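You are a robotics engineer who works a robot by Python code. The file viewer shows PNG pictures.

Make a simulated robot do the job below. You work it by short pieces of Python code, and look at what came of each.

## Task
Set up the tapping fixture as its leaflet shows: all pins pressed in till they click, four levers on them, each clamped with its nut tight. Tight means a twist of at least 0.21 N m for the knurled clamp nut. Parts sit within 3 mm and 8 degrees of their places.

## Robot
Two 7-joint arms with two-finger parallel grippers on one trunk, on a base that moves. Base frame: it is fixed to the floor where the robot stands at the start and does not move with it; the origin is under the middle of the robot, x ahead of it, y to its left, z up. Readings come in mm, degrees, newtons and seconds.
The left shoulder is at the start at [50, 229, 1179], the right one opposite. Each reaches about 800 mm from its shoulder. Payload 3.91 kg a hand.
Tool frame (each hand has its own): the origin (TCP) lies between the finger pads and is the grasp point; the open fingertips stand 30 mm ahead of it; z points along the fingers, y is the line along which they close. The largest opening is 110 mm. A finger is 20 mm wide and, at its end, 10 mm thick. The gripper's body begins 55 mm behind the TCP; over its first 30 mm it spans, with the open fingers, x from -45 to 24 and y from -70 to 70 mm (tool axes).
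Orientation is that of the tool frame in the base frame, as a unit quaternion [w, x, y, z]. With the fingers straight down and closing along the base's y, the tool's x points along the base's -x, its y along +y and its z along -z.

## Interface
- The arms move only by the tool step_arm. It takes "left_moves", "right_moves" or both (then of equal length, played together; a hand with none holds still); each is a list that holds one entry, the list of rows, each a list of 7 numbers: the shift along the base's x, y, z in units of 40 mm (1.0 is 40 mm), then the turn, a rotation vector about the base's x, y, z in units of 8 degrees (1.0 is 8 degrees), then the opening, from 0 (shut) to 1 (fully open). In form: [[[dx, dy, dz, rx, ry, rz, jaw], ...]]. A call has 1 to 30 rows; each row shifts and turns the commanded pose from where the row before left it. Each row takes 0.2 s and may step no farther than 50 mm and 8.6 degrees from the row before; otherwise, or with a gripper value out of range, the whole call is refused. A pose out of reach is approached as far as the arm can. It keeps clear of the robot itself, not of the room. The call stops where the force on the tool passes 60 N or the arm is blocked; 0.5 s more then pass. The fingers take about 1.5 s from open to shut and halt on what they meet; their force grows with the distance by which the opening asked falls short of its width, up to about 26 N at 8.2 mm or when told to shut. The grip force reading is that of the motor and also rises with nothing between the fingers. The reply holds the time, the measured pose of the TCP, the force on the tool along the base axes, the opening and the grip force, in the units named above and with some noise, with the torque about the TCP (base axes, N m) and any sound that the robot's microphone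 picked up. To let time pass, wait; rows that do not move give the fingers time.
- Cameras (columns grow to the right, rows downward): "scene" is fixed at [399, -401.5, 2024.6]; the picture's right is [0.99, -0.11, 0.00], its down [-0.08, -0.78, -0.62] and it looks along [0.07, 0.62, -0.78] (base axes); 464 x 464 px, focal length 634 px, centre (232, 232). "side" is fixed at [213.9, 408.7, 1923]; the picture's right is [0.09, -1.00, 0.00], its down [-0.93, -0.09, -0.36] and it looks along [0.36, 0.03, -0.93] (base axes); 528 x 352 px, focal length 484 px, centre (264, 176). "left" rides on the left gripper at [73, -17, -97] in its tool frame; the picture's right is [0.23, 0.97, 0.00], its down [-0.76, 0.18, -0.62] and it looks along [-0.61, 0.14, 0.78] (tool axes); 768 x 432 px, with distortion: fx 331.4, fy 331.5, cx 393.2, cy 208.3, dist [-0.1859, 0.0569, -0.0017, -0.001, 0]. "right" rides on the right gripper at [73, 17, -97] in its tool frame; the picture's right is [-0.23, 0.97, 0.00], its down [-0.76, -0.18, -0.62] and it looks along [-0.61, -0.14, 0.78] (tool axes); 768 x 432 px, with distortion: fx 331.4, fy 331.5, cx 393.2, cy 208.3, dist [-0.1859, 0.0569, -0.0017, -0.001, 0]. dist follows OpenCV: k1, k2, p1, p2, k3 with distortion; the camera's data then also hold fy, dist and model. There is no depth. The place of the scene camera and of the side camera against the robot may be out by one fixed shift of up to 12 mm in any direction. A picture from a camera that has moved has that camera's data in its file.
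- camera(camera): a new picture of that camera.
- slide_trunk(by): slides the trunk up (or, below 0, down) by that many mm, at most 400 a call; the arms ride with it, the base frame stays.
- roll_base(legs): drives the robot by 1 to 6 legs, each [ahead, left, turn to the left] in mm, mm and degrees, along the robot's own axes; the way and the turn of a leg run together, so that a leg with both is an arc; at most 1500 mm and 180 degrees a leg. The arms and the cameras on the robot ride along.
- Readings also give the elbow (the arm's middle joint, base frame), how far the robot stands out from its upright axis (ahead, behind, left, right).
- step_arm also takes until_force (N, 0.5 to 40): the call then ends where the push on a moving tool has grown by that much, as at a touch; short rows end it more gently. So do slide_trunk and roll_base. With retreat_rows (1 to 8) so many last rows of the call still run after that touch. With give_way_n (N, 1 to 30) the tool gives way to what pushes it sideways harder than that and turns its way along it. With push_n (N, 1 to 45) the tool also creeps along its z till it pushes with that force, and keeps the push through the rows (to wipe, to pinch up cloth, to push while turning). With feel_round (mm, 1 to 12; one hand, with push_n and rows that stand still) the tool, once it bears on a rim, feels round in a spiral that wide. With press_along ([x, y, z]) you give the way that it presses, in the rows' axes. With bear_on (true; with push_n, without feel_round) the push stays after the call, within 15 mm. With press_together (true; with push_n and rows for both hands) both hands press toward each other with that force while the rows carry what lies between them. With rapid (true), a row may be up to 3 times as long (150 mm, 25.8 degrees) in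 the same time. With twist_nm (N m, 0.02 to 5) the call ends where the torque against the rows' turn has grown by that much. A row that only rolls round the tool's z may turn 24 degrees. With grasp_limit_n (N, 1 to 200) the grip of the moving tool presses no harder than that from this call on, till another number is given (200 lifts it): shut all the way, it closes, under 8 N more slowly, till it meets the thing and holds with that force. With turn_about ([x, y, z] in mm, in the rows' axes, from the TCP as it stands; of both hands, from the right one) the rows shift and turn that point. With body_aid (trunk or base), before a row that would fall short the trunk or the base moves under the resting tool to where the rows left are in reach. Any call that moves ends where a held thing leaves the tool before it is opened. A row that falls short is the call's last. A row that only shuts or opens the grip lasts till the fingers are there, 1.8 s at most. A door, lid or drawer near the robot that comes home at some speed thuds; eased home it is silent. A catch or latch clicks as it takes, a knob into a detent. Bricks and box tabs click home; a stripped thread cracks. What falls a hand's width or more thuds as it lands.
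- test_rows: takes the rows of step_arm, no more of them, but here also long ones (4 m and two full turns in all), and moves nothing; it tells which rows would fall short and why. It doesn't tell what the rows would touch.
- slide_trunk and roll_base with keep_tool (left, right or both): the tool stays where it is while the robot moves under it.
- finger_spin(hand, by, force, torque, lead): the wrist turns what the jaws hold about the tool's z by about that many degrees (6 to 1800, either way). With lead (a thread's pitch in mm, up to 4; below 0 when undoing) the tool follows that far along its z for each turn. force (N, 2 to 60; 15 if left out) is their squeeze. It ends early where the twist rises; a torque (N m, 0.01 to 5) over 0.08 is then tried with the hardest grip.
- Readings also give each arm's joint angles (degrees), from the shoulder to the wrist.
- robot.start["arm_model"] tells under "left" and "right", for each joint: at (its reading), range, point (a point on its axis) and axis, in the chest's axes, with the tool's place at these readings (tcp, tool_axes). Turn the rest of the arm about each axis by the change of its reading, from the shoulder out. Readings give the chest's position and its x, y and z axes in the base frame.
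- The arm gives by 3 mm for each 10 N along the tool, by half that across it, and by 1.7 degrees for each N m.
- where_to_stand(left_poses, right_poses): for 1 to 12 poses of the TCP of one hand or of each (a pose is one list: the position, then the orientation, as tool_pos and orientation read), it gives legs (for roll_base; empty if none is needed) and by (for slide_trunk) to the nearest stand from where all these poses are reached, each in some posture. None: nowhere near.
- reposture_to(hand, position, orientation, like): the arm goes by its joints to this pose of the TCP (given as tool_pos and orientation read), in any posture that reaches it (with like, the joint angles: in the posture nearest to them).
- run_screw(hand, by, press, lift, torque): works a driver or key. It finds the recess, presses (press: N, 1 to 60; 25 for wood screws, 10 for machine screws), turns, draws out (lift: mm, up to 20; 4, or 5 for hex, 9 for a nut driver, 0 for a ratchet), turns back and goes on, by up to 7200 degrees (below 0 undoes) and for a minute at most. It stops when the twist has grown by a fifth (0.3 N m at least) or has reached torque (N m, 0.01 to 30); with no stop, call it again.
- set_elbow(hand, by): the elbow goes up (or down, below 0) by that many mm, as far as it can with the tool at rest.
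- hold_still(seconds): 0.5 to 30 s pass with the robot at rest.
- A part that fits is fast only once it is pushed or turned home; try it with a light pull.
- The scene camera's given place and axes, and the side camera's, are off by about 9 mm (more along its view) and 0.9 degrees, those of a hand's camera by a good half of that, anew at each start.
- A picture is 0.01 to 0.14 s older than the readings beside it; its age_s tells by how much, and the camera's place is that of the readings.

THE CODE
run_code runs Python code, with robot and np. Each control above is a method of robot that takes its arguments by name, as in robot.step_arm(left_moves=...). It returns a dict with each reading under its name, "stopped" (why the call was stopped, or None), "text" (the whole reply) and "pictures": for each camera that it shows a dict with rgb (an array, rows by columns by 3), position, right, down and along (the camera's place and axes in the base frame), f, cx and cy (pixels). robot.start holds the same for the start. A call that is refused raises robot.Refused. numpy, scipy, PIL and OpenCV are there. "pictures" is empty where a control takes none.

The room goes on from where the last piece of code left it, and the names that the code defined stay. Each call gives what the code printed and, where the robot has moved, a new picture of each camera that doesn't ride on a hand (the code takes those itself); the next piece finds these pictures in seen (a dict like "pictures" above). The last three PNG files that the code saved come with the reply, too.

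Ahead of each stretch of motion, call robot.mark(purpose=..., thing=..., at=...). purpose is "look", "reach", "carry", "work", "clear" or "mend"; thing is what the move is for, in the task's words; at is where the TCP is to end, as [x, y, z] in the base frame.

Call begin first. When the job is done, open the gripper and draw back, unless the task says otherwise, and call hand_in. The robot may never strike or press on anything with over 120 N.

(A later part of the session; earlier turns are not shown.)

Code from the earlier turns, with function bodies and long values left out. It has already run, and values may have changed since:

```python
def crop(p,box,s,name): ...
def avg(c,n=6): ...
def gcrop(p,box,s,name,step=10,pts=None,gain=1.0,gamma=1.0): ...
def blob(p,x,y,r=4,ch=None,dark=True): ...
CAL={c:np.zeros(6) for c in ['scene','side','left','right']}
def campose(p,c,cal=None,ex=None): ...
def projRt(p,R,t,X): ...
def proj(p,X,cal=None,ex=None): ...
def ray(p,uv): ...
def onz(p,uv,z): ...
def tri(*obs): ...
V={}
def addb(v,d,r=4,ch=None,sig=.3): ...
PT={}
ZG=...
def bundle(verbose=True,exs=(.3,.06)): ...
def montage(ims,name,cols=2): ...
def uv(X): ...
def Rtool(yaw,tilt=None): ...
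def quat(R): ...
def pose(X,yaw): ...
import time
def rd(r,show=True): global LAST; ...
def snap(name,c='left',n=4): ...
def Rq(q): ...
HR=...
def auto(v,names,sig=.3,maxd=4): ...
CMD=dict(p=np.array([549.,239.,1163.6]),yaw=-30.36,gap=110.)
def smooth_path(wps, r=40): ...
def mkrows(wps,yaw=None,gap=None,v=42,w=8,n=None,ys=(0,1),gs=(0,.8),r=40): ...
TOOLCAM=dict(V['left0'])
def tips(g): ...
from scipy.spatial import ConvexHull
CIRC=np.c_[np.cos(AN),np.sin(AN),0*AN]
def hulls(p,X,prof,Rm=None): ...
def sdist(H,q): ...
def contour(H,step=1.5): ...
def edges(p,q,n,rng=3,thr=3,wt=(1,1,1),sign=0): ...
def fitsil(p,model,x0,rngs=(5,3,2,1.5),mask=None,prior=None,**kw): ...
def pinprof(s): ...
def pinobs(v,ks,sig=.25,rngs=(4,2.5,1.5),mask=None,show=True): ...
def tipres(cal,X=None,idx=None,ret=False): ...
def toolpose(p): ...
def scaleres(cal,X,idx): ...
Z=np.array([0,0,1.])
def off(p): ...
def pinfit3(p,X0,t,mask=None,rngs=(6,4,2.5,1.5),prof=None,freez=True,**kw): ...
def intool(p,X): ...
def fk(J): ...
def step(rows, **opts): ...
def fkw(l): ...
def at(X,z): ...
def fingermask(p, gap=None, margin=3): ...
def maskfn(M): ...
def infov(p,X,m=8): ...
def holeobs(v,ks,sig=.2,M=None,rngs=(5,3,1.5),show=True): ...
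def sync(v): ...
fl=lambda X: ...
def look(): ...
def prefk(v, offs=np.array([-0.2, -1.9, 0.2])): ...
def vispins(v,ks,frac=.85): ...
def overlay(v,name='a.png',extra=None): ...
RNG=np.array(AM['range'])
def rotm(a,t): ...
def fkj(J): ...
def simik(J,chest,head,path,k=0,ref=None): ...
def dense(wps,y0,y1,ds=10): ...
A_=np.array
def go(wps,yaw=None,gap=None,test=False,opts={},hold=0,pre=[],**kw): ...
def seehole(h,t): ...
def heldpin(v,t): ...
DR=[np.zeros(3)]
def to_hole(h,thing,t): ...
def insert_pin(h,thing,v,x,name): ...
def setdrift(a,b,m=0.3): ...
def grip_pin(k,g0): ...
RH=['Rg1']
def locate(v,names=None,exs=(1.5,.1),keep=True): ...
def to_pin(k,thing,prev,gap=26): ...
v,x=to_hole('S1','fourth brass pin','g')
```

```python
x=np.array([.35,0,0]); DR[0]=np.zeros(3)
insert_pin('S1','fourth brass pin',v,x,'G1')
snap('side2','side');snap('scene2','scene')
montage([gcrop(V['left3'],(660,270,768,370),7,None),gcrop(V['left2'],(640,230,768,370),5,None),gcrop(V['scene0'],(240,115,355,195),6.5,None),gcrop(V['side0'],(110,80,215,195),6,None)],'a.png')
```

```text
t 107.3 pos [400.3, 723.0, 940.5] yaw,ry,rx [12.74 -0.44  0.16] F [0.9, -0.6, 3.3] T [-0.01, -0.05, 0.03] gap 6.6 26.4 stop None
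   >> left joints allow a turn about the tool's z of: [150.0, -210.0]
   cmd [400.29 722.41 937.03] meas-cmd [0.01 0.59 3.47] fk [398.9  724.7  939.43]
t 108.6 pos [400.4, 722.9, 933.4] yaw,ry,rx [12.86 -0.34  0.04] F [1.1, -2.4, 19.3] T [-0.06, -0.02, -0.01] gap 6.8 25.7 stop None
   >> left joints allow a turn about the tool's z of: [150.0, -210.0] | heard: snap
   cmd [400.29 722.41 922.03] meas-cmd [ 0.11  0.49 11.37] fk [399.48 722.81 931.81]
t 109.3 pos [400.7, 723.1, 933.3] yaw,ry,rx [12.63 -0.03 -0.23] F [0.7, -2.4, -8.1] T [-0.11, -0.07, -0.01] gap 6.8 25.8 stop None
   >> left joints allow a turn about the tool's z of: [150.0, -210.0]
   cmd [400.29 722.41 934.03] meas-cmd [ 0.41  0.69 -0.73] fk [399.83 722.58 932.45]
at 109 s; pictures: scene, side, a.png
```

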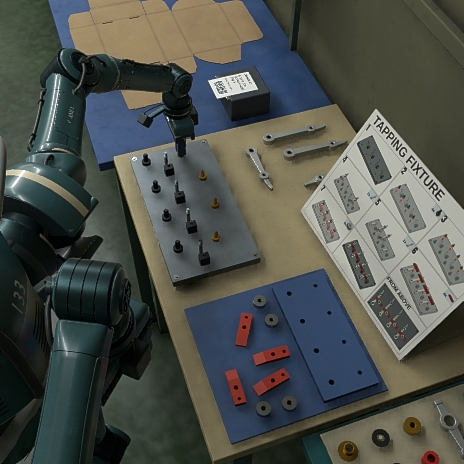

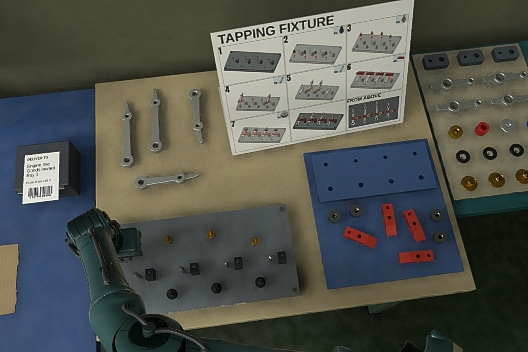

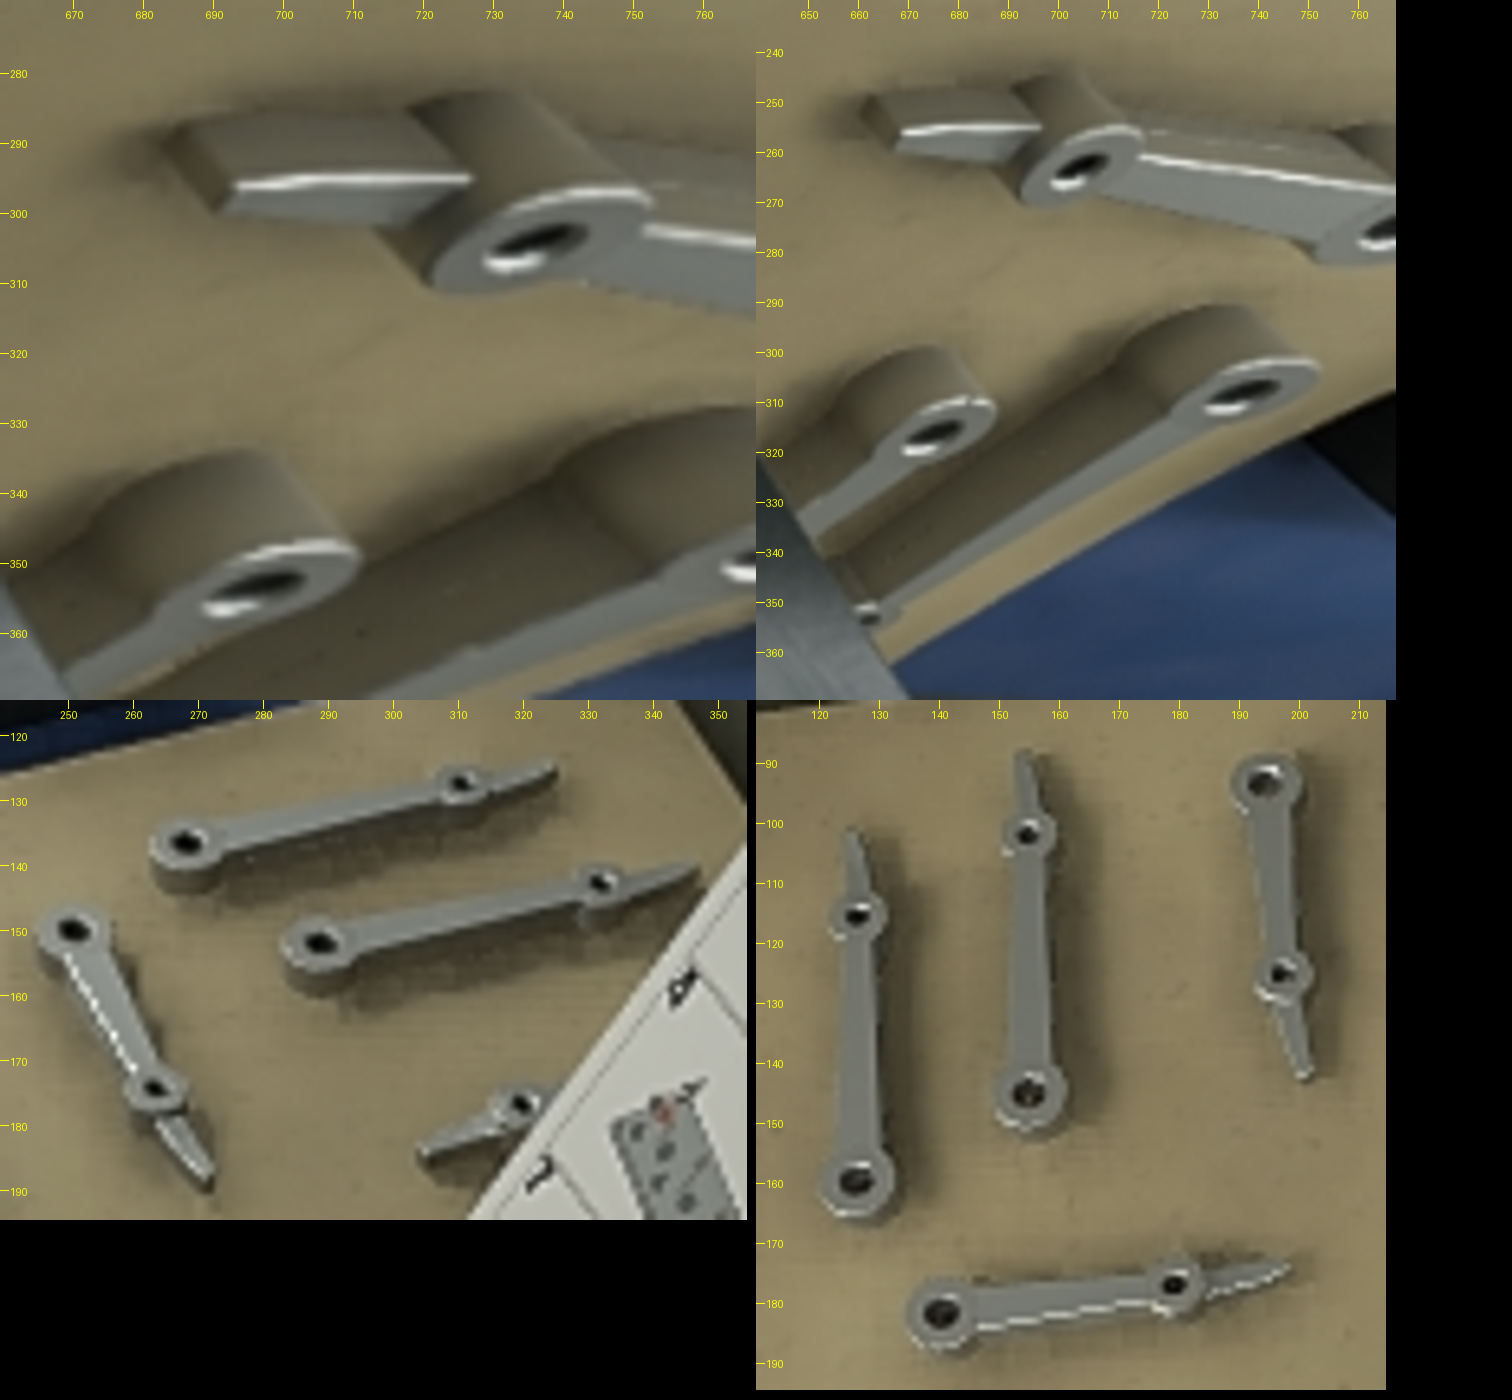

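```python
import copy
BK=copy.deepcopy((CAL,PT))
for k in RH: PT.setdefault(k,PT[k[1:]]-Z*9)
t0=time.time()
bundle(['k1','B4','B1','S4','K4','K3','G4','G3','L1b','L1s','L2b','L2s','L3b','L3s','L4b','L4s','Am','N1'],exs=(.8,.06)); print(time.time()-t0)
print(tipres(CAL,ret=True))
```

```text
scene [-2.49  0.27  8.78 -0.73  0.28  0.28] +- [3.22 3.26 1.67 0.13 0.13 0.09]
side [-5.14 -6.93  7.41 -0.41  0.18  0.12] +- [3.72 4.11 1.18 0.22 0.19 0.06]
left [ 0.65 -0.84  4.31 -0.2   0.49  0.41] +- [0.15 0.36 0.65 0.07 0.05 0.04]
right [-0.27 -1.58 -3.31  0.55 -0.02 -0.21] +- [1.65 1.65 1.58 0.16 0.18 0.11]
scene0 rms 0.23 max 0.76 g2 
side0 rms 0.12 max 0.36 g2 
left0 rms 0.10 max 0.29 L4s [ 0.45  1.85 -0.22  0.04 -0.01  0.03]
right0 rms 0.29 max 1.13 Ce [-0.18  0.02  0.05 -0.    0.01  0.  ]
left1 rms 0.15 max 0.54 g3 [ 0.8   0.31 -0.24  0.01  0.    0.04]
scene1 rms 0.12 max 0.22 B1 
left2 rms 0.05 max 0.14 g1 [-0.53  0.44  0.76  0.02 -0.   -0.02]
left3 rms 0.04 max 0.07 g2 [-0.04  0.36  0.7   0.01 -0.01  0.  ]
left4 rms 0.04 max 0.07 k2 [-0.74  0.17  0.39 -0.    0.    0.  ]
left5 rms 0.04 max 0.08 B1 [ 1.57  0.   -0.16  0.03  0.01  0.01]
left6 rms 0.05 max 0.07 B2 [-0.71 -0.72 -0.43 -0.02  0.01 -0.06]
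left7 rms 0.03 max 0.05 B3 [ 0.19  0.09 -0.35  0.02  0.01  0.01]
left8 rms 0.04 max 0.08 k3 [ 0.25  0.59 -0.98  0.02  0.   -0.01]
left9 rms 0.06 max 0.09 g4 [-0.16 -0.37 -0.2   0.    0.    0.01]
left10 rms 0.04 max 0.07 B3 [-0.1  -1.2   0.88 -0.01 -0.02 -0.01]
left11 rms 0.03 max 0.05 B2 [ 0.01 -0.15 -0.44 -0.02 -0.   -0.  ]
left12 rms 0.03 max 0.06 S1 [ 0.08 -0.14 -1.17 -0.01  0.02 -0.02]
left13 rms 0.09 max 0.18 g1 [-0.18  0.83  0.24 -0.04 -0.    0.07]
left14 rms 0.07 max 0.10 k4 [-0.04 -0.16 -0.08 -0.   -0.01 -0.02]
left15 rms 0.03 max 0.07 B2 [-0.07  0.6  -0.14  0.01  0.    0.  ]
left16 rms 0.04 max 0.06 g4 [-0.24 -0.    0.28 -0.   -0.    0.  ]
left17 rms 0.05 max 0.08 g2 [ 0.19 -0.46 -0.23 -0.01 -0.   -0.  ]
left18 rms 0.03 max 0.05 B1 [-0.93 -0.27  0.8  -0.02 -0.01 -0.01]
left19 rms 0.07 max 0.14 g2 [ 0.44 -0.59 -0.16 -0.   -0.    0.01]
left21 rms 0.05 max 0.11 S2 [-0.64 -1.06 -0.25 -0.01  0.02  0.02]
left22 rms 0.13 max 0.30 Rg1 [-0.12  0.24  1.07  0.02 -0.   -0.04]
left23 rms 0.05 max 0.08 g3 [ 0.31  0.13  0.48 -0.01 -0.01  0.02]
left24 rms 0.04 max 0.06 S2 [ 0.34  0.82  0.28  0.   -0.01  0.01]
left25 rms 0.03 max 0.04 Rg2 [ 0.1  -0.24 -0.07 -0.   -0.   -0.  ]
left26 rms 0.03 max 0.06 g4 [ 0.19 -1.08 -0.4  -0.01 -0.   -0.03]
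left27 rms 0.07 max 0.13 S2 [-0.02  0.32 -0.75  0.01  0.01 -0.02]
left28 rms 0.07 max 0.13 Rg1 [-0.68 -0.15  0.15 -0.01  0.01  0.03]
left29 rms 0.00 max 0.01 Rg2 [ 0.04  0.03  0.03  0.   -0.    0.  ]
left30 rms 0.02 max 0.03 S1 [ 0.61 -0.1   0.23 -0.   -0.01 -0.  ]
Am [463.07 101.63 886.47] [0.46 0.39 0.77]
B1 [314.47 703.48 891.6 ] [0.41 0.36 0.74]
B4 [375.05 434.15 891.59] [0.36 0.29 0.74]
G3 [-1314.45  1778.28  3874.2 ] [5.73 5.68 3.64]
G4 [ 1947.49 -1157.75 -2607.1 ] [7.02 6.37 3.65]
K3 [ 1812.44  -469.68 -1496.04] [4.51 4.45 2.81]
K4 [375.29 434.08 900.42] [0.72 0.52 1.45]
L1b [627.48 768.51 885.31] [1.13 1.29 1.37]
L1s [740.95 790.02 885.31] [1.28 1.4  1.37]
L2b [670.25 708.12 885.31] [1.1  1.12 1.37]
L2s [784.17 728.59 885.31] [1.31 1.34 1.37]
L3b [816.31 636.27 885.31] [1.81 1.39 1.37]
L3s [731.22 616.78 885.31] [1.15 1.03 1.37]
L4b [576.46 725.93 885.31] [1.06 1.21 1.37]
L4s [596.31 639.68 885.31] [1.   0.99 1.37]
N1 [534.56 284.56 891.49] [0.54 0.46 0.93]
S4 [460.99 453.52 891.58] [0.38 0.27 0.74]
k1 [598.88 295.86 898.75] [0.35 0.25 0.73]
12.260993480682373
(array([ 0.29,  0.03, -0.08]), array([ 1.27, -0.02,  0.03, -1.68,  0.29,  0.65, -0.06,  0.02, -1.57,  1.56, -0.28, -0.04, -0.18, -0.32,  0.29,  0.03, -0.16]))
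at 109 s; pictures: none, as the robot has not moved
```

```python
for i in '1234': PT['K'+i]=PT['B'+i]+Z*9; PT['G'+i]=PT['S'+i]+Z*9
th=np.arctan2(*(PT['B1']-PT['B4'])[[0,1]]*[-1,1]); Y=np.degrees(th); print(Y)
U=np.array([np.cos(th),np.sin(th),0]);W=np.array([-np.sin(th),np.cos(th),0])
for i in '1234': print(uv(PT['B'+i]-PT['B4']),uv(PT['S'+i]-PT['B'+i]))
ZP=PT['B4'][2]
def st(i,u,v,z): return PT['B%d'%i]+U*u+W*v+Z*z
def stmodel(p,i,hs=48,hh=33,hb=24,us=44):
    pts=[st(i,us,-28,hs)+3.3*CIRC[::4],st(i,us,-28,0)+4*CIRC[::4],st(i,us,-51,hh)+1.5*CIRC[::8],[st(i,us+a*10,-51+b*8,z) for a in(1,-1) for b in (1,-1) for z in (0,hb)]]
    return proj(p,np.vstack(pts))
montage([gcrop(V['left21'],(465,25,615,140),5,None,gamma=.7,pts=stmodel(V['left21'],3)),gcrop(V['left12'],(65,125,215,240),5,None,gamma=.7,pts=stmodel(V['left12'],4)),gcrop(V['left6'],(520,205,670,320),5,None,gamma=.7,pts=stmodel(V['left6'],2)),gcrop(V['left30'],(230,0,380,115),5,None,gamma=.7,pts=stmodel(V['left30'],1))],'a.png')
```

```text
12.676289243992294
[  0.   276.07   0.  ] [87.97  0.01 -0.01]
[ -0.01 184.04   0.01] [115.99  -0.09   0.02]
[ 0.01 92.05  0.01] [116.06   0.02  -0.04]
[0. 0. 0.] [88.1   0.04 -0.02]
at 109 s; pictures: a.png
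```

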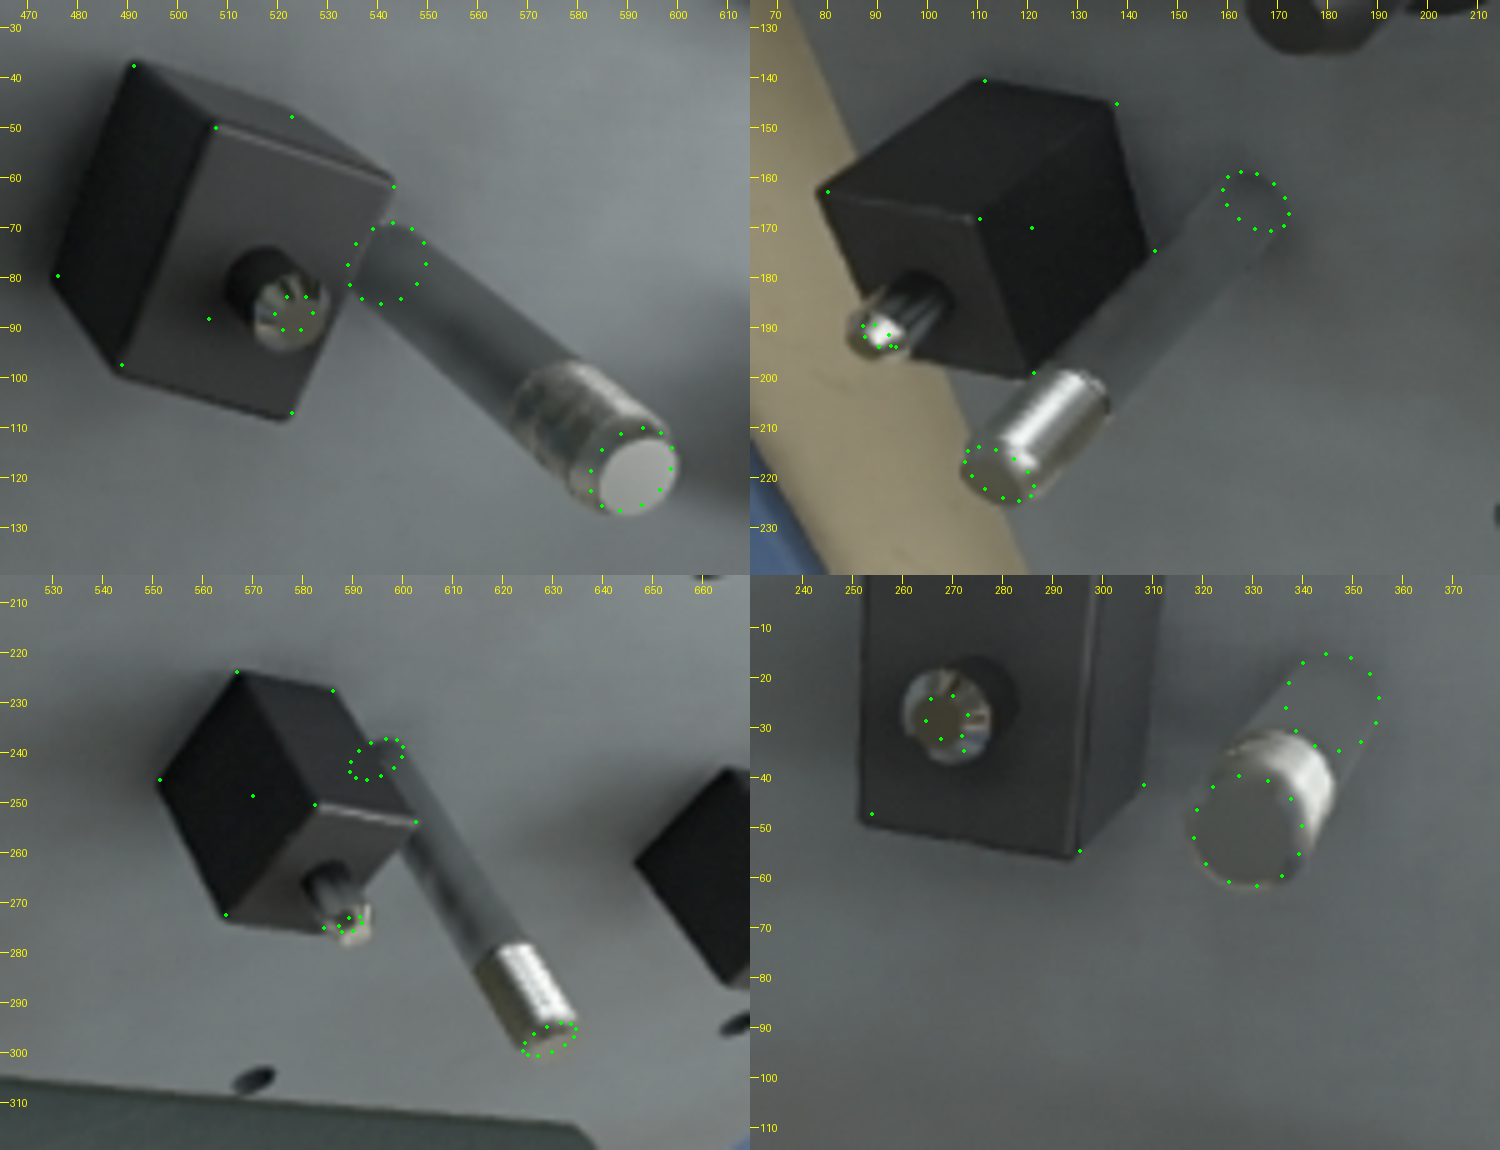

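```python
montage([gcrop(V['side0'],(200,20,250,165),5,None),gcrop(V['scene0'],(290,95,400,220),5.5,None),gcrop(V['right0'],(660,190,768,410),3.3,None,20)],'a.png',3)
def onx(p,q,x):
    t,d=ray(p,q); return t+d*(x-t[0])/d[0]
for q in [(118,245),(636,313),(28,343),(690,398)]: print(q,onx(TOOLCAM,q,24),onx(TOOLCAM,q,20))
montage([gcrop(V['side0'],(215,195,335,335),6,None,gamma=.6),gcrop(V['side1'],(360,70,480,210),6,None,gamma=.6)],'b.png')
gcrop(V['scene0'],(80,55,200,225),7,'c.png',gamma=.6)
```

```text
(118, 245) [ 24.   -54.04 -56.69] [ 20.   -57.28 -53.61]
(636, 313) [ 24.    53.85 -55.89] [ 20.    59.76 -52.73]
(28, 343) [ 24.   -53.91 -74.75] [ 20.   -57.13 -73.2 ]
(690, 398) [ 24.    53.69 -74.85] [ 20.    59.59 -73.3 ]
at 109 s; pictures: a.png, b.png, c.png
```

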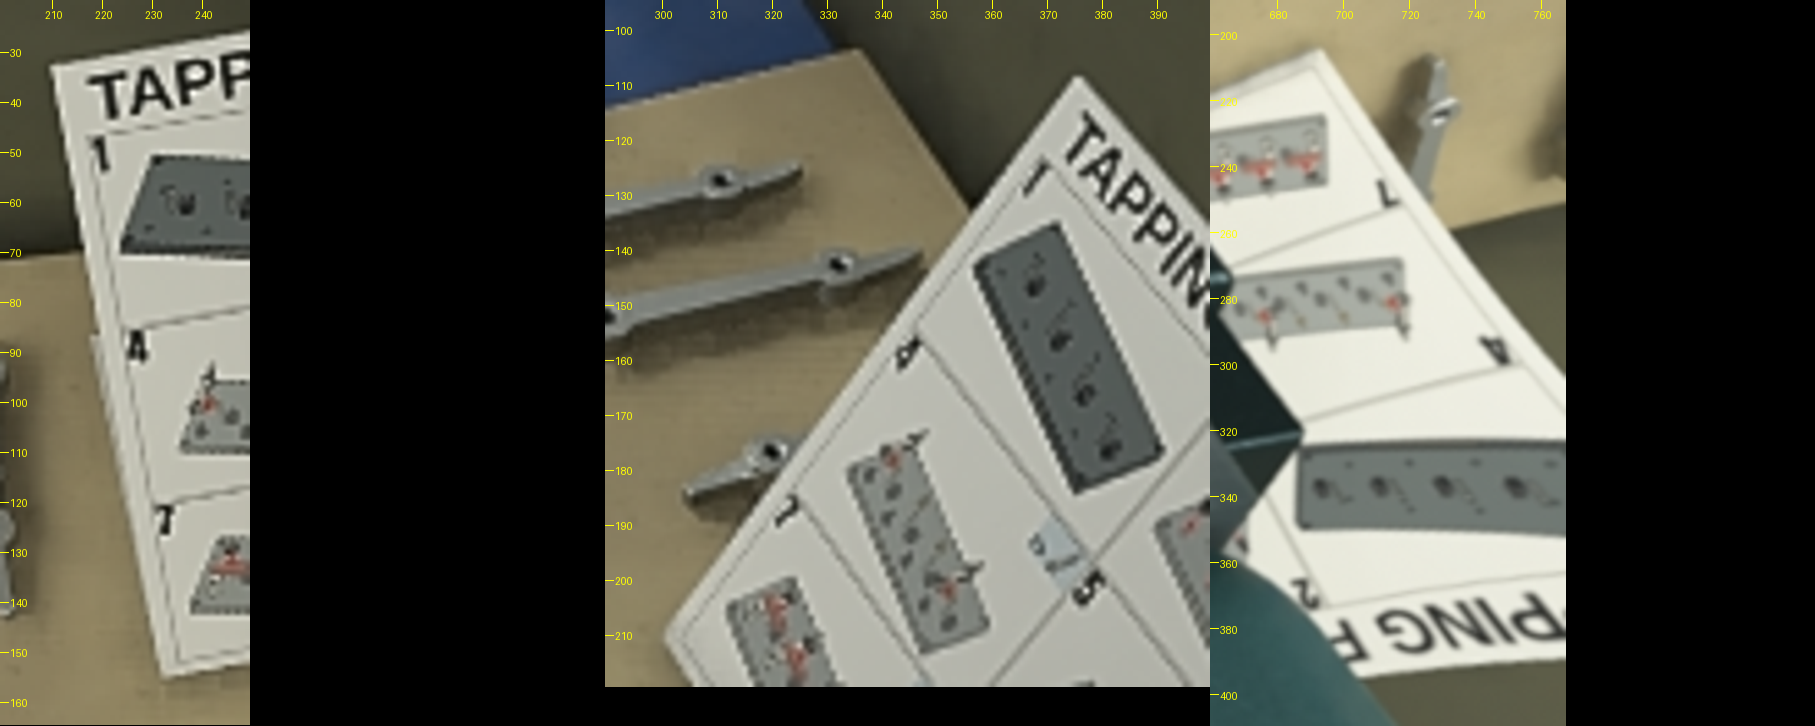

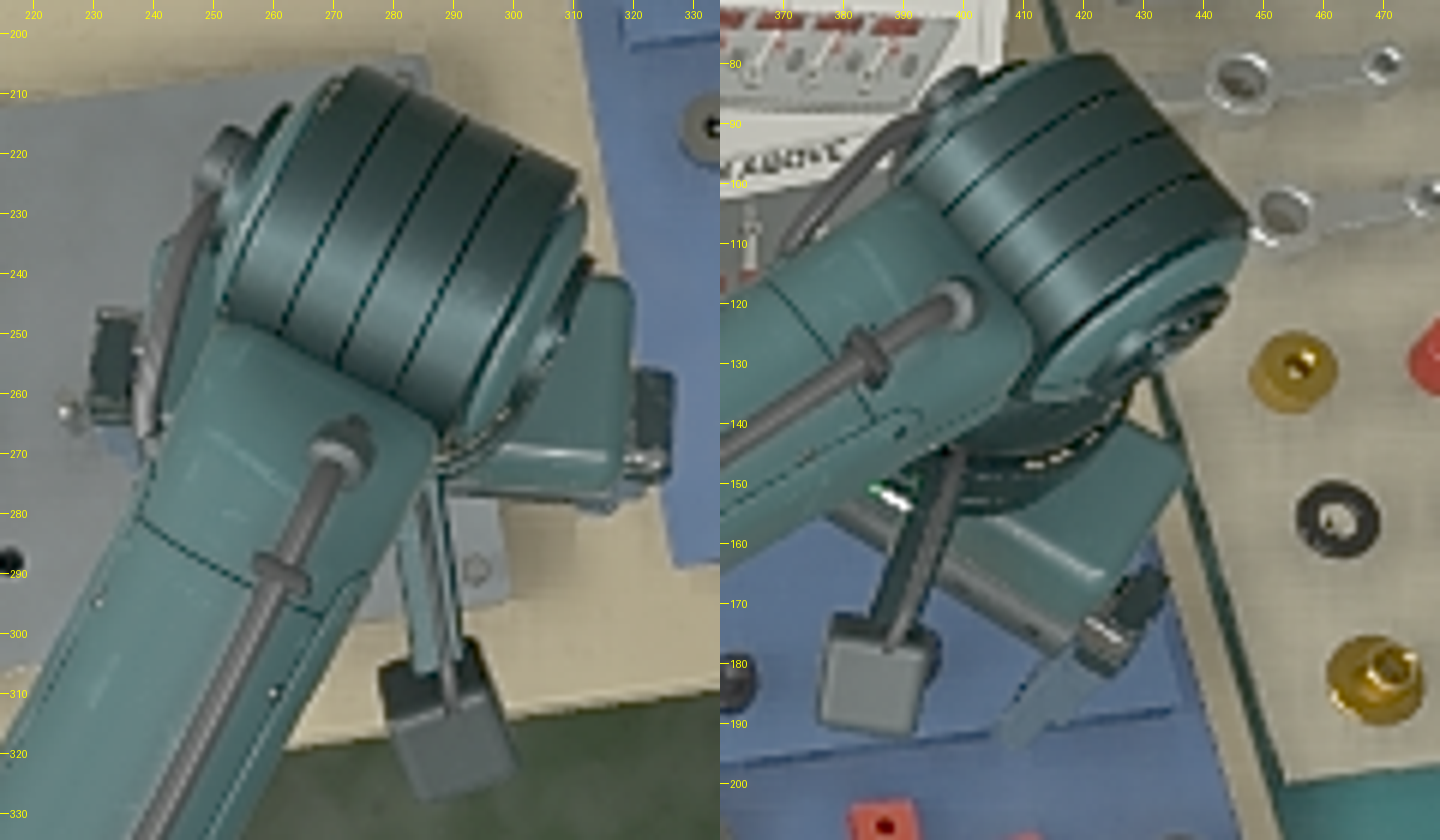

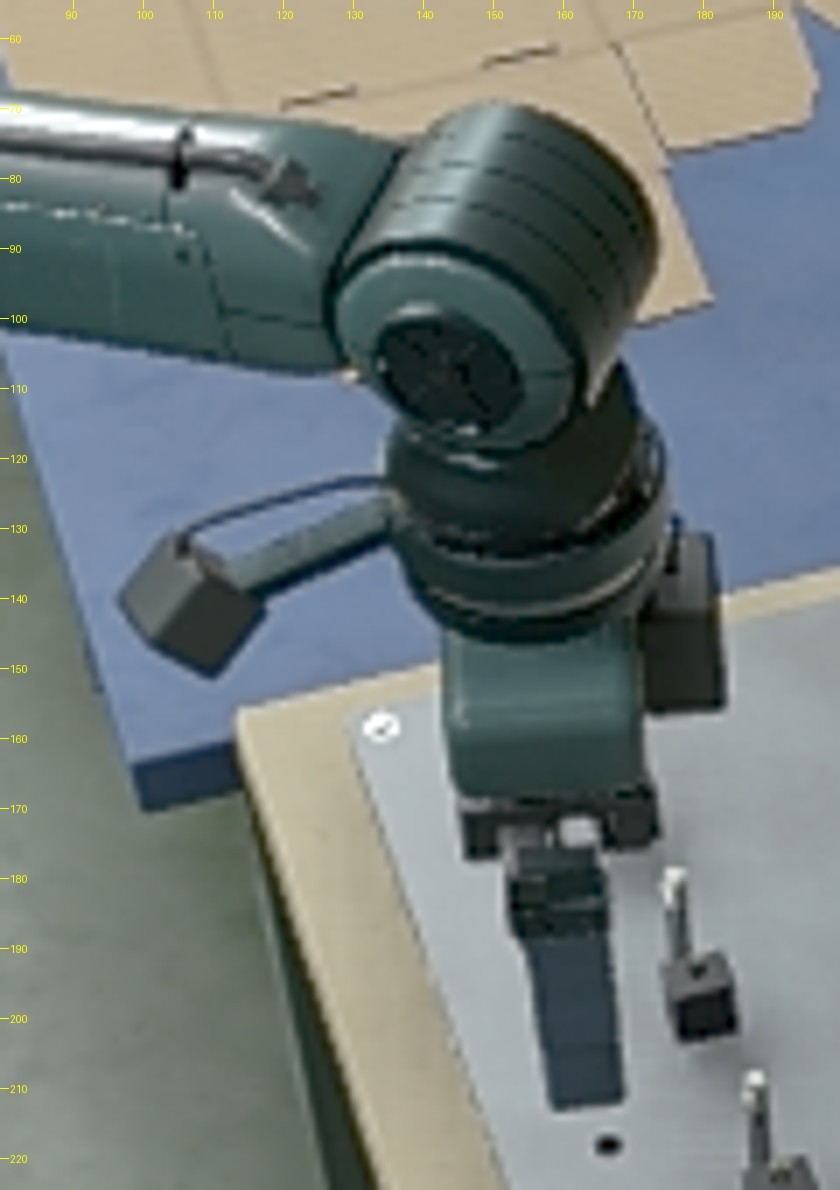

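```python
LBL=tri((V['side0'],(232,155)),(V['scene0'],(300,210.5)),(V['left1'],(637,76)),(V['right0'],(693,204)))
LTL=tri((V['side0'],(209.5,32.5)),(V['scene0'],(375.5,108)))
LBB=onz(V['side0'],(217.5,86.5),869.5)
print('leaflet',uv(LBL),uv(LTL),uv(LBB))
for k in ['L1','L2','L3','L4']:
    d=PT[k+'s']-PT[k+'b']; print(k,uv(PT[k+'b']),uv(PT[k+'s']),np.linalg.norm(d),np.degrees(np.arctan2(d[1],d[0])))
print('table leg foot',uv(onz(V['scene0'],(150,323),0)),uv(onz(V['scene0'],(161,333),0)),'blue table corner',uv(onz(V['scene0'],(98.5,164),820)),uv(tri((V['scene0'],(98.5,164)),(V['left10'],(741,15)))))
print('box',uv(tri((V['side0'],(68,140)),(V['scene0'],(270,92)))))
def levgrip(k,u=65):
    d=PT[k+'s']-PT[k+'b']; d/=np.linalg.norm(d); return at(PT[k+'b']+d*u,902),np.degrees(np.arctan2(d[1],d[0]))
lev=[pose(levgrip('L1')[0],Y),pose(levgrip('L2')[0],Y),pose(levgrip('L3')[0],Y),pose(levgrip('L4')[0],Y-90)]+[pose(st(i,65,0,42),Y) for i in (1,2,3,4)]
print(robot.where_to_stand(left_poses=lev)['text'])
print(LAST['text'])
```

```text
leaflet [765.8  368.66 873.  ] [ 917.9   380.8  1132.34] [957.64 384.17 869.5 ]
L1 [780.83 612.08 885.31] [896.25 608.17 885.31] 115.49556811138285 10.735350576241801
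L2 [809.3  543.78 885.31] [924.94 538.75 885.31] 115.74338643020717 10.1883632745866
L3 [936.04 441.63 885.31] [848.75 441.29 885.31] 87.28715324553222 -167.1013277044237
L4 [721.71 581.73 885.31] [722.15 493.23 885.31] 88.50000656314978 -77.04172968335793
table leg foot [400.54 701.11   0.  ] [427.3  648.63   0.  ] blue table corner [353.79 724.35 820.  ] [352.53 716.49 814.15]
box [830.95 733.36 919.91]
legs: [[-75.0, 300.0, 0.0], [0.0, 0.0, 15.0]]
by: -300.0
time: 109.3
left_tool_pos: [400.7, 723.1, 933.3]
left_orientation: [0.0, -0.11, 0.994, -0.002]
left_contact_force: [0.7, -2.4, -8.1]
left_torque: [-0.11, -0.07, -0.01]
left_finger_gap: 6.8
left_grasp_force: 25.8
left_joint angles: [84.4, 120.6, -126.2, 61.2, 115.7, -56.6, -25.1]
left_elbow: [206.5, 552.1, 1281.7]
right_tool_pos: [295.4, -55.1, 1311.2]
right_orientation: [-0.001, 0.262, 0.965, 0.0]
right_contact_force: [0.4, -0.7, 0.1]
right_torque: [0.01, 0.03, -0.02]
right_finger_gap: 110.0
right_grasp_force: 0.1
right_joint angles: [105.6, 5.6, -61.5, 102.9, -66.2, 114.2, -73.6]
right_elbow: [214.4, -314.0, 1372.4]
left joints allow a turn about the tool's z of: [150.0, -210.0]
trunk travel left (down, up): [-500.0, 3.0]
robot x, y, heading: [33.7, 69.8, -30.1]
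stands out: [410.0, 295.0, 805.0, 304.0]
chest position: [35.9, 69.9, 1278.7]
chest axes: [[0.8631, -0.5051, -0.0002], [0.5051, 0.8631, -0.0008], [0.0005, 0.0006, 1.0]]
at 109 s; pictures: scene, side
```

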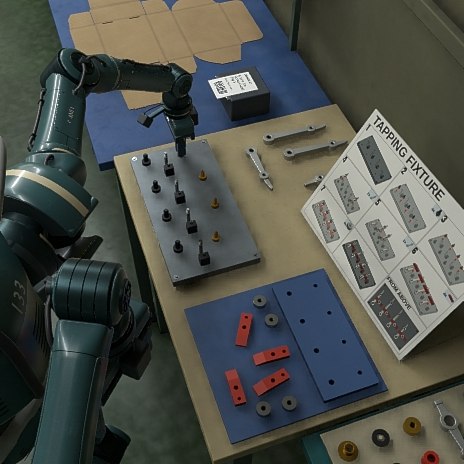

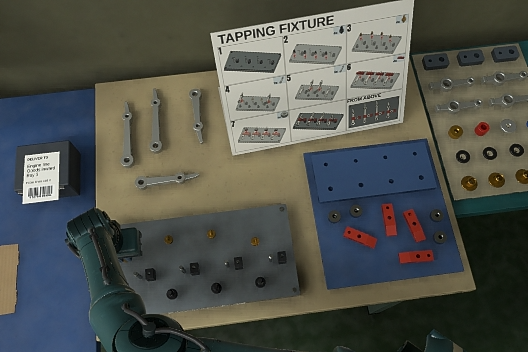

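```python
print(proj(TOOLCAM,[[65,0,17],[58,0,17],[72,0,17],[-23,0,17]]))
def strapgrip(s):
    d=PT[s+'m']-PT[s+'e']; return at(PT[s+'m'],905),np.degrees(np.arctan2(d[1],d[0]))
for s in 'ABCD': print(s,strapgrip(s))
def seq_lev():
    g=[levgrip(k) for k in ('L4','L3','L2','L1')]
    return [(g[0][0],-77),(st(1,65,0,42),Y),(g[1][0],Y),(st(4,65,0,42),Y-180),(g[2][0],10),(st(3,65,0,42),Y),(g[3][0],10),(st(2,65,0,42),Y)]
def seq_rest():
    o=[]
    for s,i in zip('DCBA',(1,2,3,4)):
        X,y=strapgrip(s); y=(y-180+180+60)%360-180-60
        o+=[(X,y),(st(i,44,-28,58),Y-90)]
    for s,i in zip('1234',(1,2,3,4)): o+=[(at(PT['N'+s],905),Y-90),(st(i,44,-28,80),Y-90)]
    return o
def evalstand(su,sv,h,zc,seq,J0=None,show=False):
    sh=U*su+W*sv; c=sh-rotm(Z,np.radians(h))@[50,229,0]; c[2]=zc
    cur,y=seq[0][0]+Z*110,seq[0][1]
    J=simik(J0 if J0 is not None else [70,100,-110,85,105,-55,-70],c,h,[(cur,y)]*5)[-1,:7]; ms=[]
    for X,yy in seq:
        o=simik(J,c,h,dense([cur,at(cur,1014),at(X,1014),X],y,yy,25)); J=o[-1,:7];cur=X;y=yy
        m=np.minimum(o[:,:7]-RNG[:,0],RNG[:,1]-o[:,:7]).min(0); ms.append(np.r_[m,o[:,7].min()])
        if show: print('   ',o[-1].round(0),m.round(0))
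    return uv(c),np.min(ms,0).round(0)
for su,sv,h,zc in [(310,500,-10,1240),(310,500,-10,1279),(320,480,-15,1279),(320,480,-25,1279),(320,430,-20,1279),(330,430,-10,1279),(330,400,-30,1279),(310,540,-20,1240)]:
    print(su,sv,h,zc,*evalstand(su,sv,h,zc,seq_lev()),evalstand(su,sv,h,zc,seq_lev()[-1:]+seq_rest(),[50,125,-95,130,85,-45,60])[1])
```

```text
[[435.66   2.45]
 [429.3   25.62]
 [442.34 -21.87]
 [376.44 220.61]]
A (array([463.07, 101.63, 905.  ]), np.float64(98.98837382294663))
B (array([534.93, 108.22, 905.  ]), np.float64(-155.51587256867026))
C (array([543.69, 162.82, 905.  ]), np.float64(-170.33028268101808))
D (array([495.53, 228.61, 905.  ]), np.float64(-107.54794310391974))
310 500 -10 1240 [ 175.58  307.98 1240.  ] [  91.   31.   50.    0.   77.   22.   81. 1154.] [-6882.  -469. -2332. -1008. -3553. -2544. -8585.   982.]
310 500 -10 1279 [ 175.58  307.98 1279.  ] [  92.   35.   44.    3.   74.   29.   80. 1182.] [ -278.  -205.  -379. -1068.  -169.  -353.  -551.  1088.]
320 480 -15 1279 [ 169.36  300.42 1279.  ] [  92.   26.   36.    2.   68.   31.   79. 1190.] [  68.  -54.   53. -132.   50.   11.   14. 1096.]
320 480 -25 1279 [ 140.46  329.31 1279.  ] [  90.   17.   29.    2.   59.   34.   76. 1201.] [  95.   -1.   46.   -5.   86.   13.   11. 1114.]
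320 430 -20 1279 [ 154.28  264.24 1279.  ] [  90.   16.   29.    1.   57.   34.   87. 1201.] [ 100.   15.   44.   -4.   82.   10.   10. 1112.]
330 430 -10 1279 [ 195.58  237.98 1279.  ] [  92.   23.   35.   -1.   67.   32.   88. 1193.] [ 101.    6.   49.   -6.   85.   10.   11. 1091.]
330 400 -30 1279 [ 138.01  265.53 1279.  ] [  87.    2.   22.   -0.   40.   37.   90. 1220.] [  91.    5.   33.   -7.   77.    7.    5. 1108.]
310 540 -20 1240 [ 144.28  374.24 1240.  ] [  91.   29.   47.    0.   75.   24.   73. 1159.] [-3340. -3793. -3228. -1232. -3499. -3791. -5582.  1049.]
at 109 s; pictures: none, as the robot has not moved
```

```python
def evalstand(su,sv,h,zc,seq,J0=None,show=False,zt=990):
    sh=U*su+W*sv; c=sh-rotm(Z,np.radians(h))@[50,229,0]; c[2]=zc
    cur,y=seq[0][0]+Z*110,seq[0][1]
    J=simik(J0 if J0 is not None else [70,100,-110,85,105,-55,-70],c,h,[(cur,y)]*5)[-1,:7]; ms=[];j4=[]
    for X,yy in seq:
        o=simik(J,c,h,dense([cur,at(cur,zt),at(X,zt),X],y,yy,25)); J=o[-1,:7];cur=X;y=yy
        m=np.minimum(o[:,:7]-RNG[:,0],RNG[:,1]-o[:,:7]).min(0); ms.append(np.r_[m,o[:,7].min()]); j4+=list(o[:,3])
        if show: print('   ',o[-1].round(0),m.round(0))
    return uv(c),np.min(ms,0).round(0),round(min(j4)),round(max(j4))
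for su,sv,h,zc in [(300,480,-20,1240),(310,480,-20,1279),(315,480,-20,1279),(320,480,-20,1279),(310,480,-20,1250),(310,480,-25,1279)]:
    print(su,sv,h,zc,*evalstand(su,sv,h,zc,seq_lev()))
evalstand(315,480,-20,1279,seq_lev(),show=True)
```

```text
300 480 -20 1240 [ 134.28  314.24 1240.  ] [  91.   22.   43.    4.   68.   30.   84. 1167.] 33 140
310 480 -20 1279 [ 144.28  314.24 1279.  ] [  93.   26.   35.    5.   62.   36.   80. 1194.] 32 139
315 480 -20 1279 [ 149.28  314.24 1279.  ] [  93.   25.   35.    4.   62.   36.   79. 1195.] 36 140
320 480 -20 1279 [ 154.28  314.24 1279.  ] [  93.   24.   34.    3.   63.   36.   78. 1197.] 39 141
310 480 -20 1250 [ 144.28  314.24 1250.  ] [  92.   22.   40.    3.   67.   31.   81. 1175.] 39 141
310 480 -25 1279 [ 130.46  329.31 1279.  ] [  91.   21.   32.    5.   57.   37.   78. 1198.] 32 139
    [  63.   79.  -94.   93.   83.  -60.  -41. 1243.] [ 99.  61.  53.  43.  79.  41. 130.]
    [  66.  117. -112.  130.   67.  -50.   52. 1322.] [100.  25.  35.  10.  79.  43. 120.]
    [  68.   46.  -88.   39.   91.  -70.   25. 1195.] [ 93.  25.  39.  11.  73.  37. 122.]
    [  70.   62. -103.  129.   62.  -73.  -74. 1219.] [93. 70. 44. 11. 73. 36. 98.]
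    [  67.   54.  -90.   36.   97.  -68.   10. 1201.] [ 93.  69.  45.  11.  67.  36. 100.]
    [  65.   82. -103.  136.   59.  -67.   93. 1249.] [93. 58. 44.  4. 68. 39. 79.]
    [  66.   66.  -94.   46.  102.  -64.    8. 1218.] [93. 55. 46.  4. 62. 41. 80.]
    [  67.  102. -110.  136.   60.  -58.   75. 1290.] [93. 39. 37.  4. 64. 41. 97.]
at 109 s; pictures: none, as the robot has not moved
```

```python
robot.mark(purpose='clear',thing='fourth brass pin',at=fl(at(CMD['p'],1000)))
step([(-Z*2,0,23)])
T,yw=levgrip('L4')
robot.mark(purpose='reach',thing='first short lever',at=fl(T))
CMD['yaw']=12.7
go([at(CMD['p'],1000),at(T,1000)],yaw=yw,gap=32,ys=(.12,1),gs=(.2,.8))
def legto(su,sv,h):
    c=U*su+W*sv-rotm(Z,np.radians(h))@[50,229,0]
    c0=A_(LAST['chest position']); h0=np.degrees(np.arctan2(LAST['chest axes'][0][1],LAST['chest axes'][0][0]))
    dh=h-h0; d=rotm(Z,-np.radians(h0+dh/2))@((c-c0)*[1,1,0])/np.sinc(np.radians(dh/2)/np.pi)
    return [float(d[0]),float(d[1]),float(dh)]
lg=legto(315,480,-20); print(lg)
r=rd(robot.roll_base(legs=[lg],keep_tool='left')); print(r['text'])
v=look()
gcrop(V[v],(0,0,768,432),2,'a.png',20,pts=proj(V[v],[PT[k] for k in ZG['lev']]),gamma=.8)
```

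```text
t 110.0 pos [399.2, 724.2, 933.1] yaw,ry,rx [12.63 -0.04 -0.34] F [-0.1, -0.7, -0.7] T [0.0, 0.03, -0.01] gap 22.6 0.1 stop None
   >> left joints allow a turn about the tool's z of: [150.0, -210.0]
   cmd [400.29 722.41 932.03] meas-cmd [-1.09  1.79  1.07] fk [399.43 723.17 933.07]
t 113.5 pos [590.1, 663.8, 1001.2] yaw,ry,rx [-76.93   0.23  -0.11] F [-0.5, 0.0, 0.5] T [-0.01, 0.0, 0.02] gap 31.4 0.1 stop None
   >> left joints allow a turn about the tool's z of: [60.0, -270.0]
   cmd [ 591.04  662.58 1000.  ] meas-cmd [-0.94  1.22  1.2 ] J [81.3, 95.4, -108.9, 41.6, 111.9, -73.0, -104.0]
[-77.529158096144, 262.2237582935105, 10.33191204573766]
t 119.6 pos [585.4, 664.6, 1000.9] yaw,ry,rx [-76.6   0.   -0. ] F [0.4, 0.2, 0.4] T [-0.01, 0.0, -0.01] gap 31.4 0.0 stop None
time: 119.6
left_tool_pos: [585.4, 664.6, 1000.9]
left_orientation: [0.0, 0.62, 0.785, 0.0]
left_contact_force: [0.4, 0.2, 0.4]
left_torque: [-0.01, 0.0, -0.01]
left_finger_gap: 31.4
left_grasp_force: 0.0
left_joint angles: [76.2, 86.8, -91.5, 101.8, 86.0, -75.3, -41.3]
left_elbow: [337.9, 811.8, 1266.7]
right_tool_pos: [353.0, 261.3, 1310.6]
right_orientation: [0.0, 0.172, 0.985, 0.0]
right_contact_force: [-0.9, 0.0, 0.0]
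right_torque: [-0.03, 0.01, 0.0]
right_finger_gap: 110.0
right_grasp_force: 0.1
right_joint angles: [105.5, 5.7, -61.6, 103.0, -66.2, 114.2, -73.6]
right_elbow: [320.6, -7.6, 1372.0]
trunk travel left (down, up): [-499.0, 4.0]
robot x, y, heading: [76.8, 336.3, -19.8]
stands out: [431.0, 295.0, 591.0, 305.0]
chest position: [75.9, 337.5, 1278.9]
chest axes: [[0.9411, -0.3382, -0.0002], [0.3382, 0.9411, 0.0001], [0.0001, -0.0001, 1.0]]
at 120 s; pictures: scene, side, a.png
```

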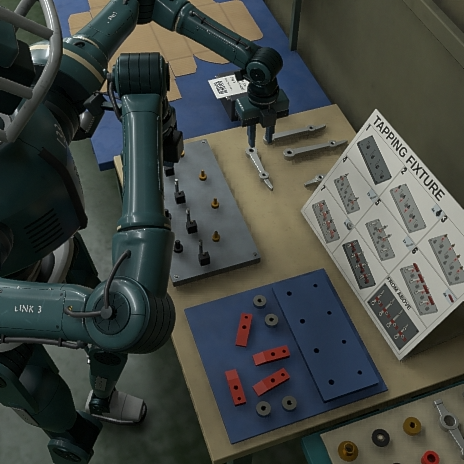

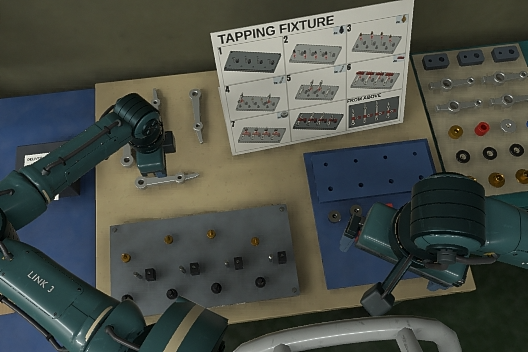

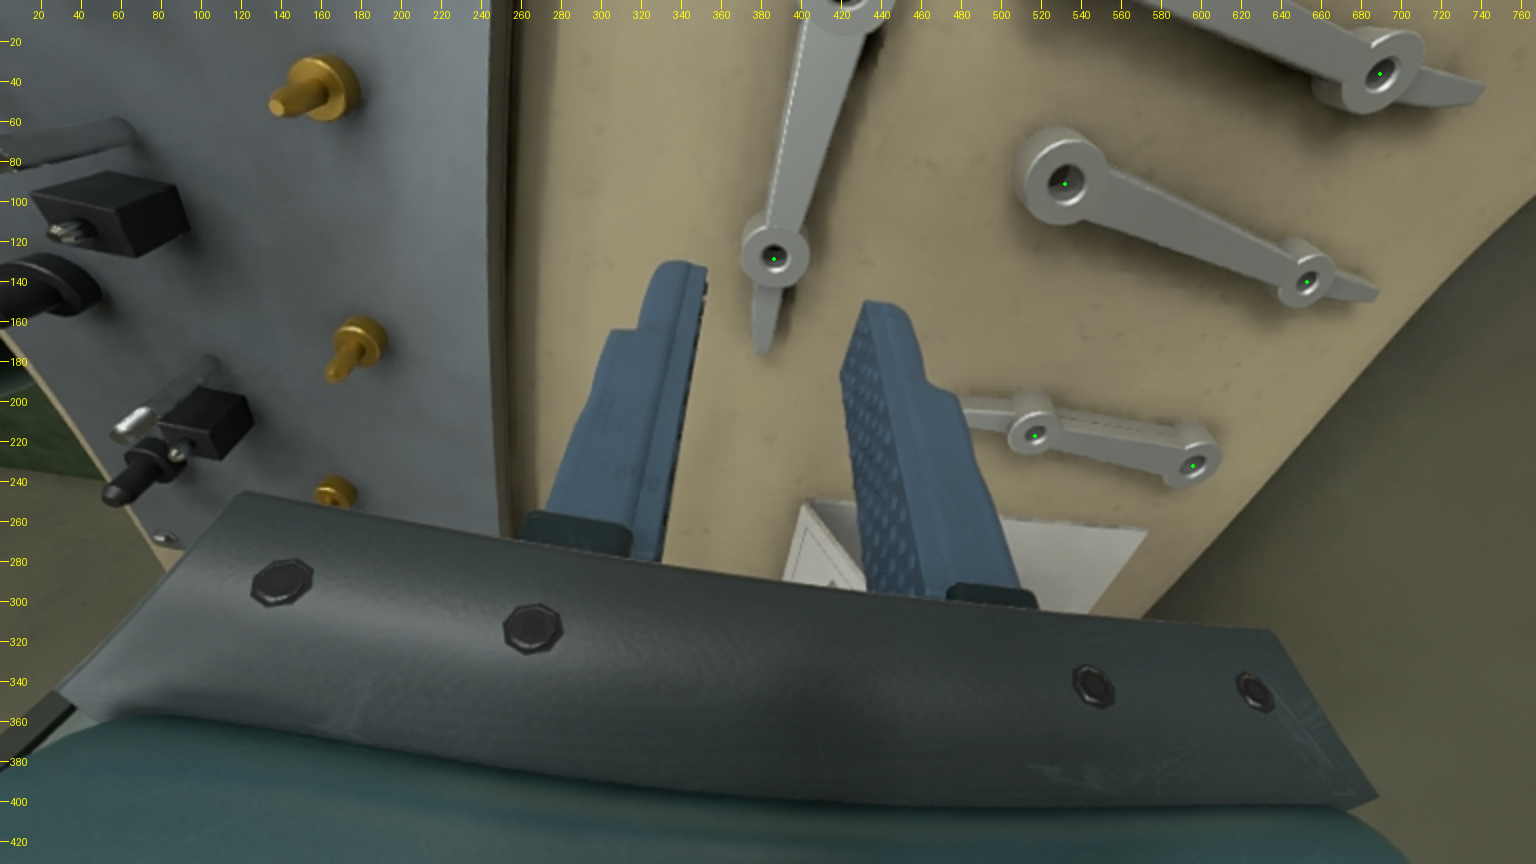

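```python
vL=v; p=V[v]; p['ex']=np.zeros(6)
pinobs(v,['G2','G3','K4'],mask=maskfn(fingermask(p))); locate(v)
def hullsP(p,sets):
    R,t=campose(p,p['cam']); out=[]
    for S_ in sets:
        pts=projRt(p,R,t,S_); h=ConvexHull(pts); out.append((pts[h.vertices],h.equations))
    return out
LEN=dict(L1=116,L2=116,L3=88,L4=88)
LS=np.array([14,11,8.5,6.5,16])
def levsets(L,s=None,tail=True):
    Rb,Rs,wb,ws,h=LS if s is None else s
    cyl=lambda R,u:np.vstack([(R-.6)*CIRC+[u,0,0],R*CIRC+[u,0,-.8],R*CIRC+[u,0,-h+.8],(R-.6)*CIRC+[u,0,-h]])
    o=[cyl(Rb,0),cyl(Rs,L),A_([[u,sg*w,z] for u,w in((0,wb),(L,ws)) for sg in(1,-1) for z in(-.5,-h+.5)])]
    if tail: o.append(A_([[u,c+sg*w,z] for u,w,c in((L,6,0),(L+42,2.5,3 if L==88 else 0)) for sg in(1,-1) for z in(-4,-h)]))
    return o
def place(sets,X,yaw): 
    R=rotm(Z,np.radians(yaw)); return [S_@R.T+X for S_ in sets]
LP={}
for k in LEN: LP[k]=np.r_[PT[k+'b'],levgrip(k)[1]]
ks=['L1','L2','L3','L4']
x0=np.r_[LS,0,np.concatenate([LP[k][[0,1,3]] for k in ks])]
model=lambda x:[hullsP(p,place(levsets(LEN[k],x[:5]),[x[6+3*i],x[7+3*i],885.5+x[5]],x[8+3*i])) for i,k in enumerate(ks)]
x,E,r=fitsil(p,model,x0,mask=maskfn(fingermask(p)),sign=1,wt=(1,0,-1),thr=1.5,prior=lambda x:np.r_[(x[5])/1,(x[4]-16)/.5])
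print(x,r); print(x-x0)
gcrop(p,(350,0,768,260),3.7,'a.png',20,pts=np.vstack([contour(H,3)[0] for H in model(x)]))
montage([gcrop(p,(495,55,565,120),10,None),gcrop(p,(355,95,425,160),10,None)],'b.png')
```

```text
left31 G2 [-0.27 -0.02] 83 0.25
left31 G3 [-0.07 -0.01] 68 0.24
left31 K4 [-0.39  0.21] 72 0.25
locate left31 ['G2', 'G3', 'K4'] maxres 0.22 tool [ 586.26  662.64 1000.89] true-cmd [-4.78  0.05  0.89] true-meas [ 0.86 -1.96 -0.01] true-fk [-0.17 -0.65 -0.75]
[  14.8    11.69    9.83    5.63   16.47   -0.51  628.86  765.79   12.46  671.05  708.76   10.11  817.55  636.21 -167.64  576.93  725.69  -77.13] 0.2484970159978559
[ 0.8   0.69  1.33 -0.87  0.47 -0.51  1.38 -2.71  1.72  0.8   0.64 -0.08  1.24 -0.06 -0.54  0.47 -0.24 -0.09]
at 120 s; pictures: a.png, b.png
```

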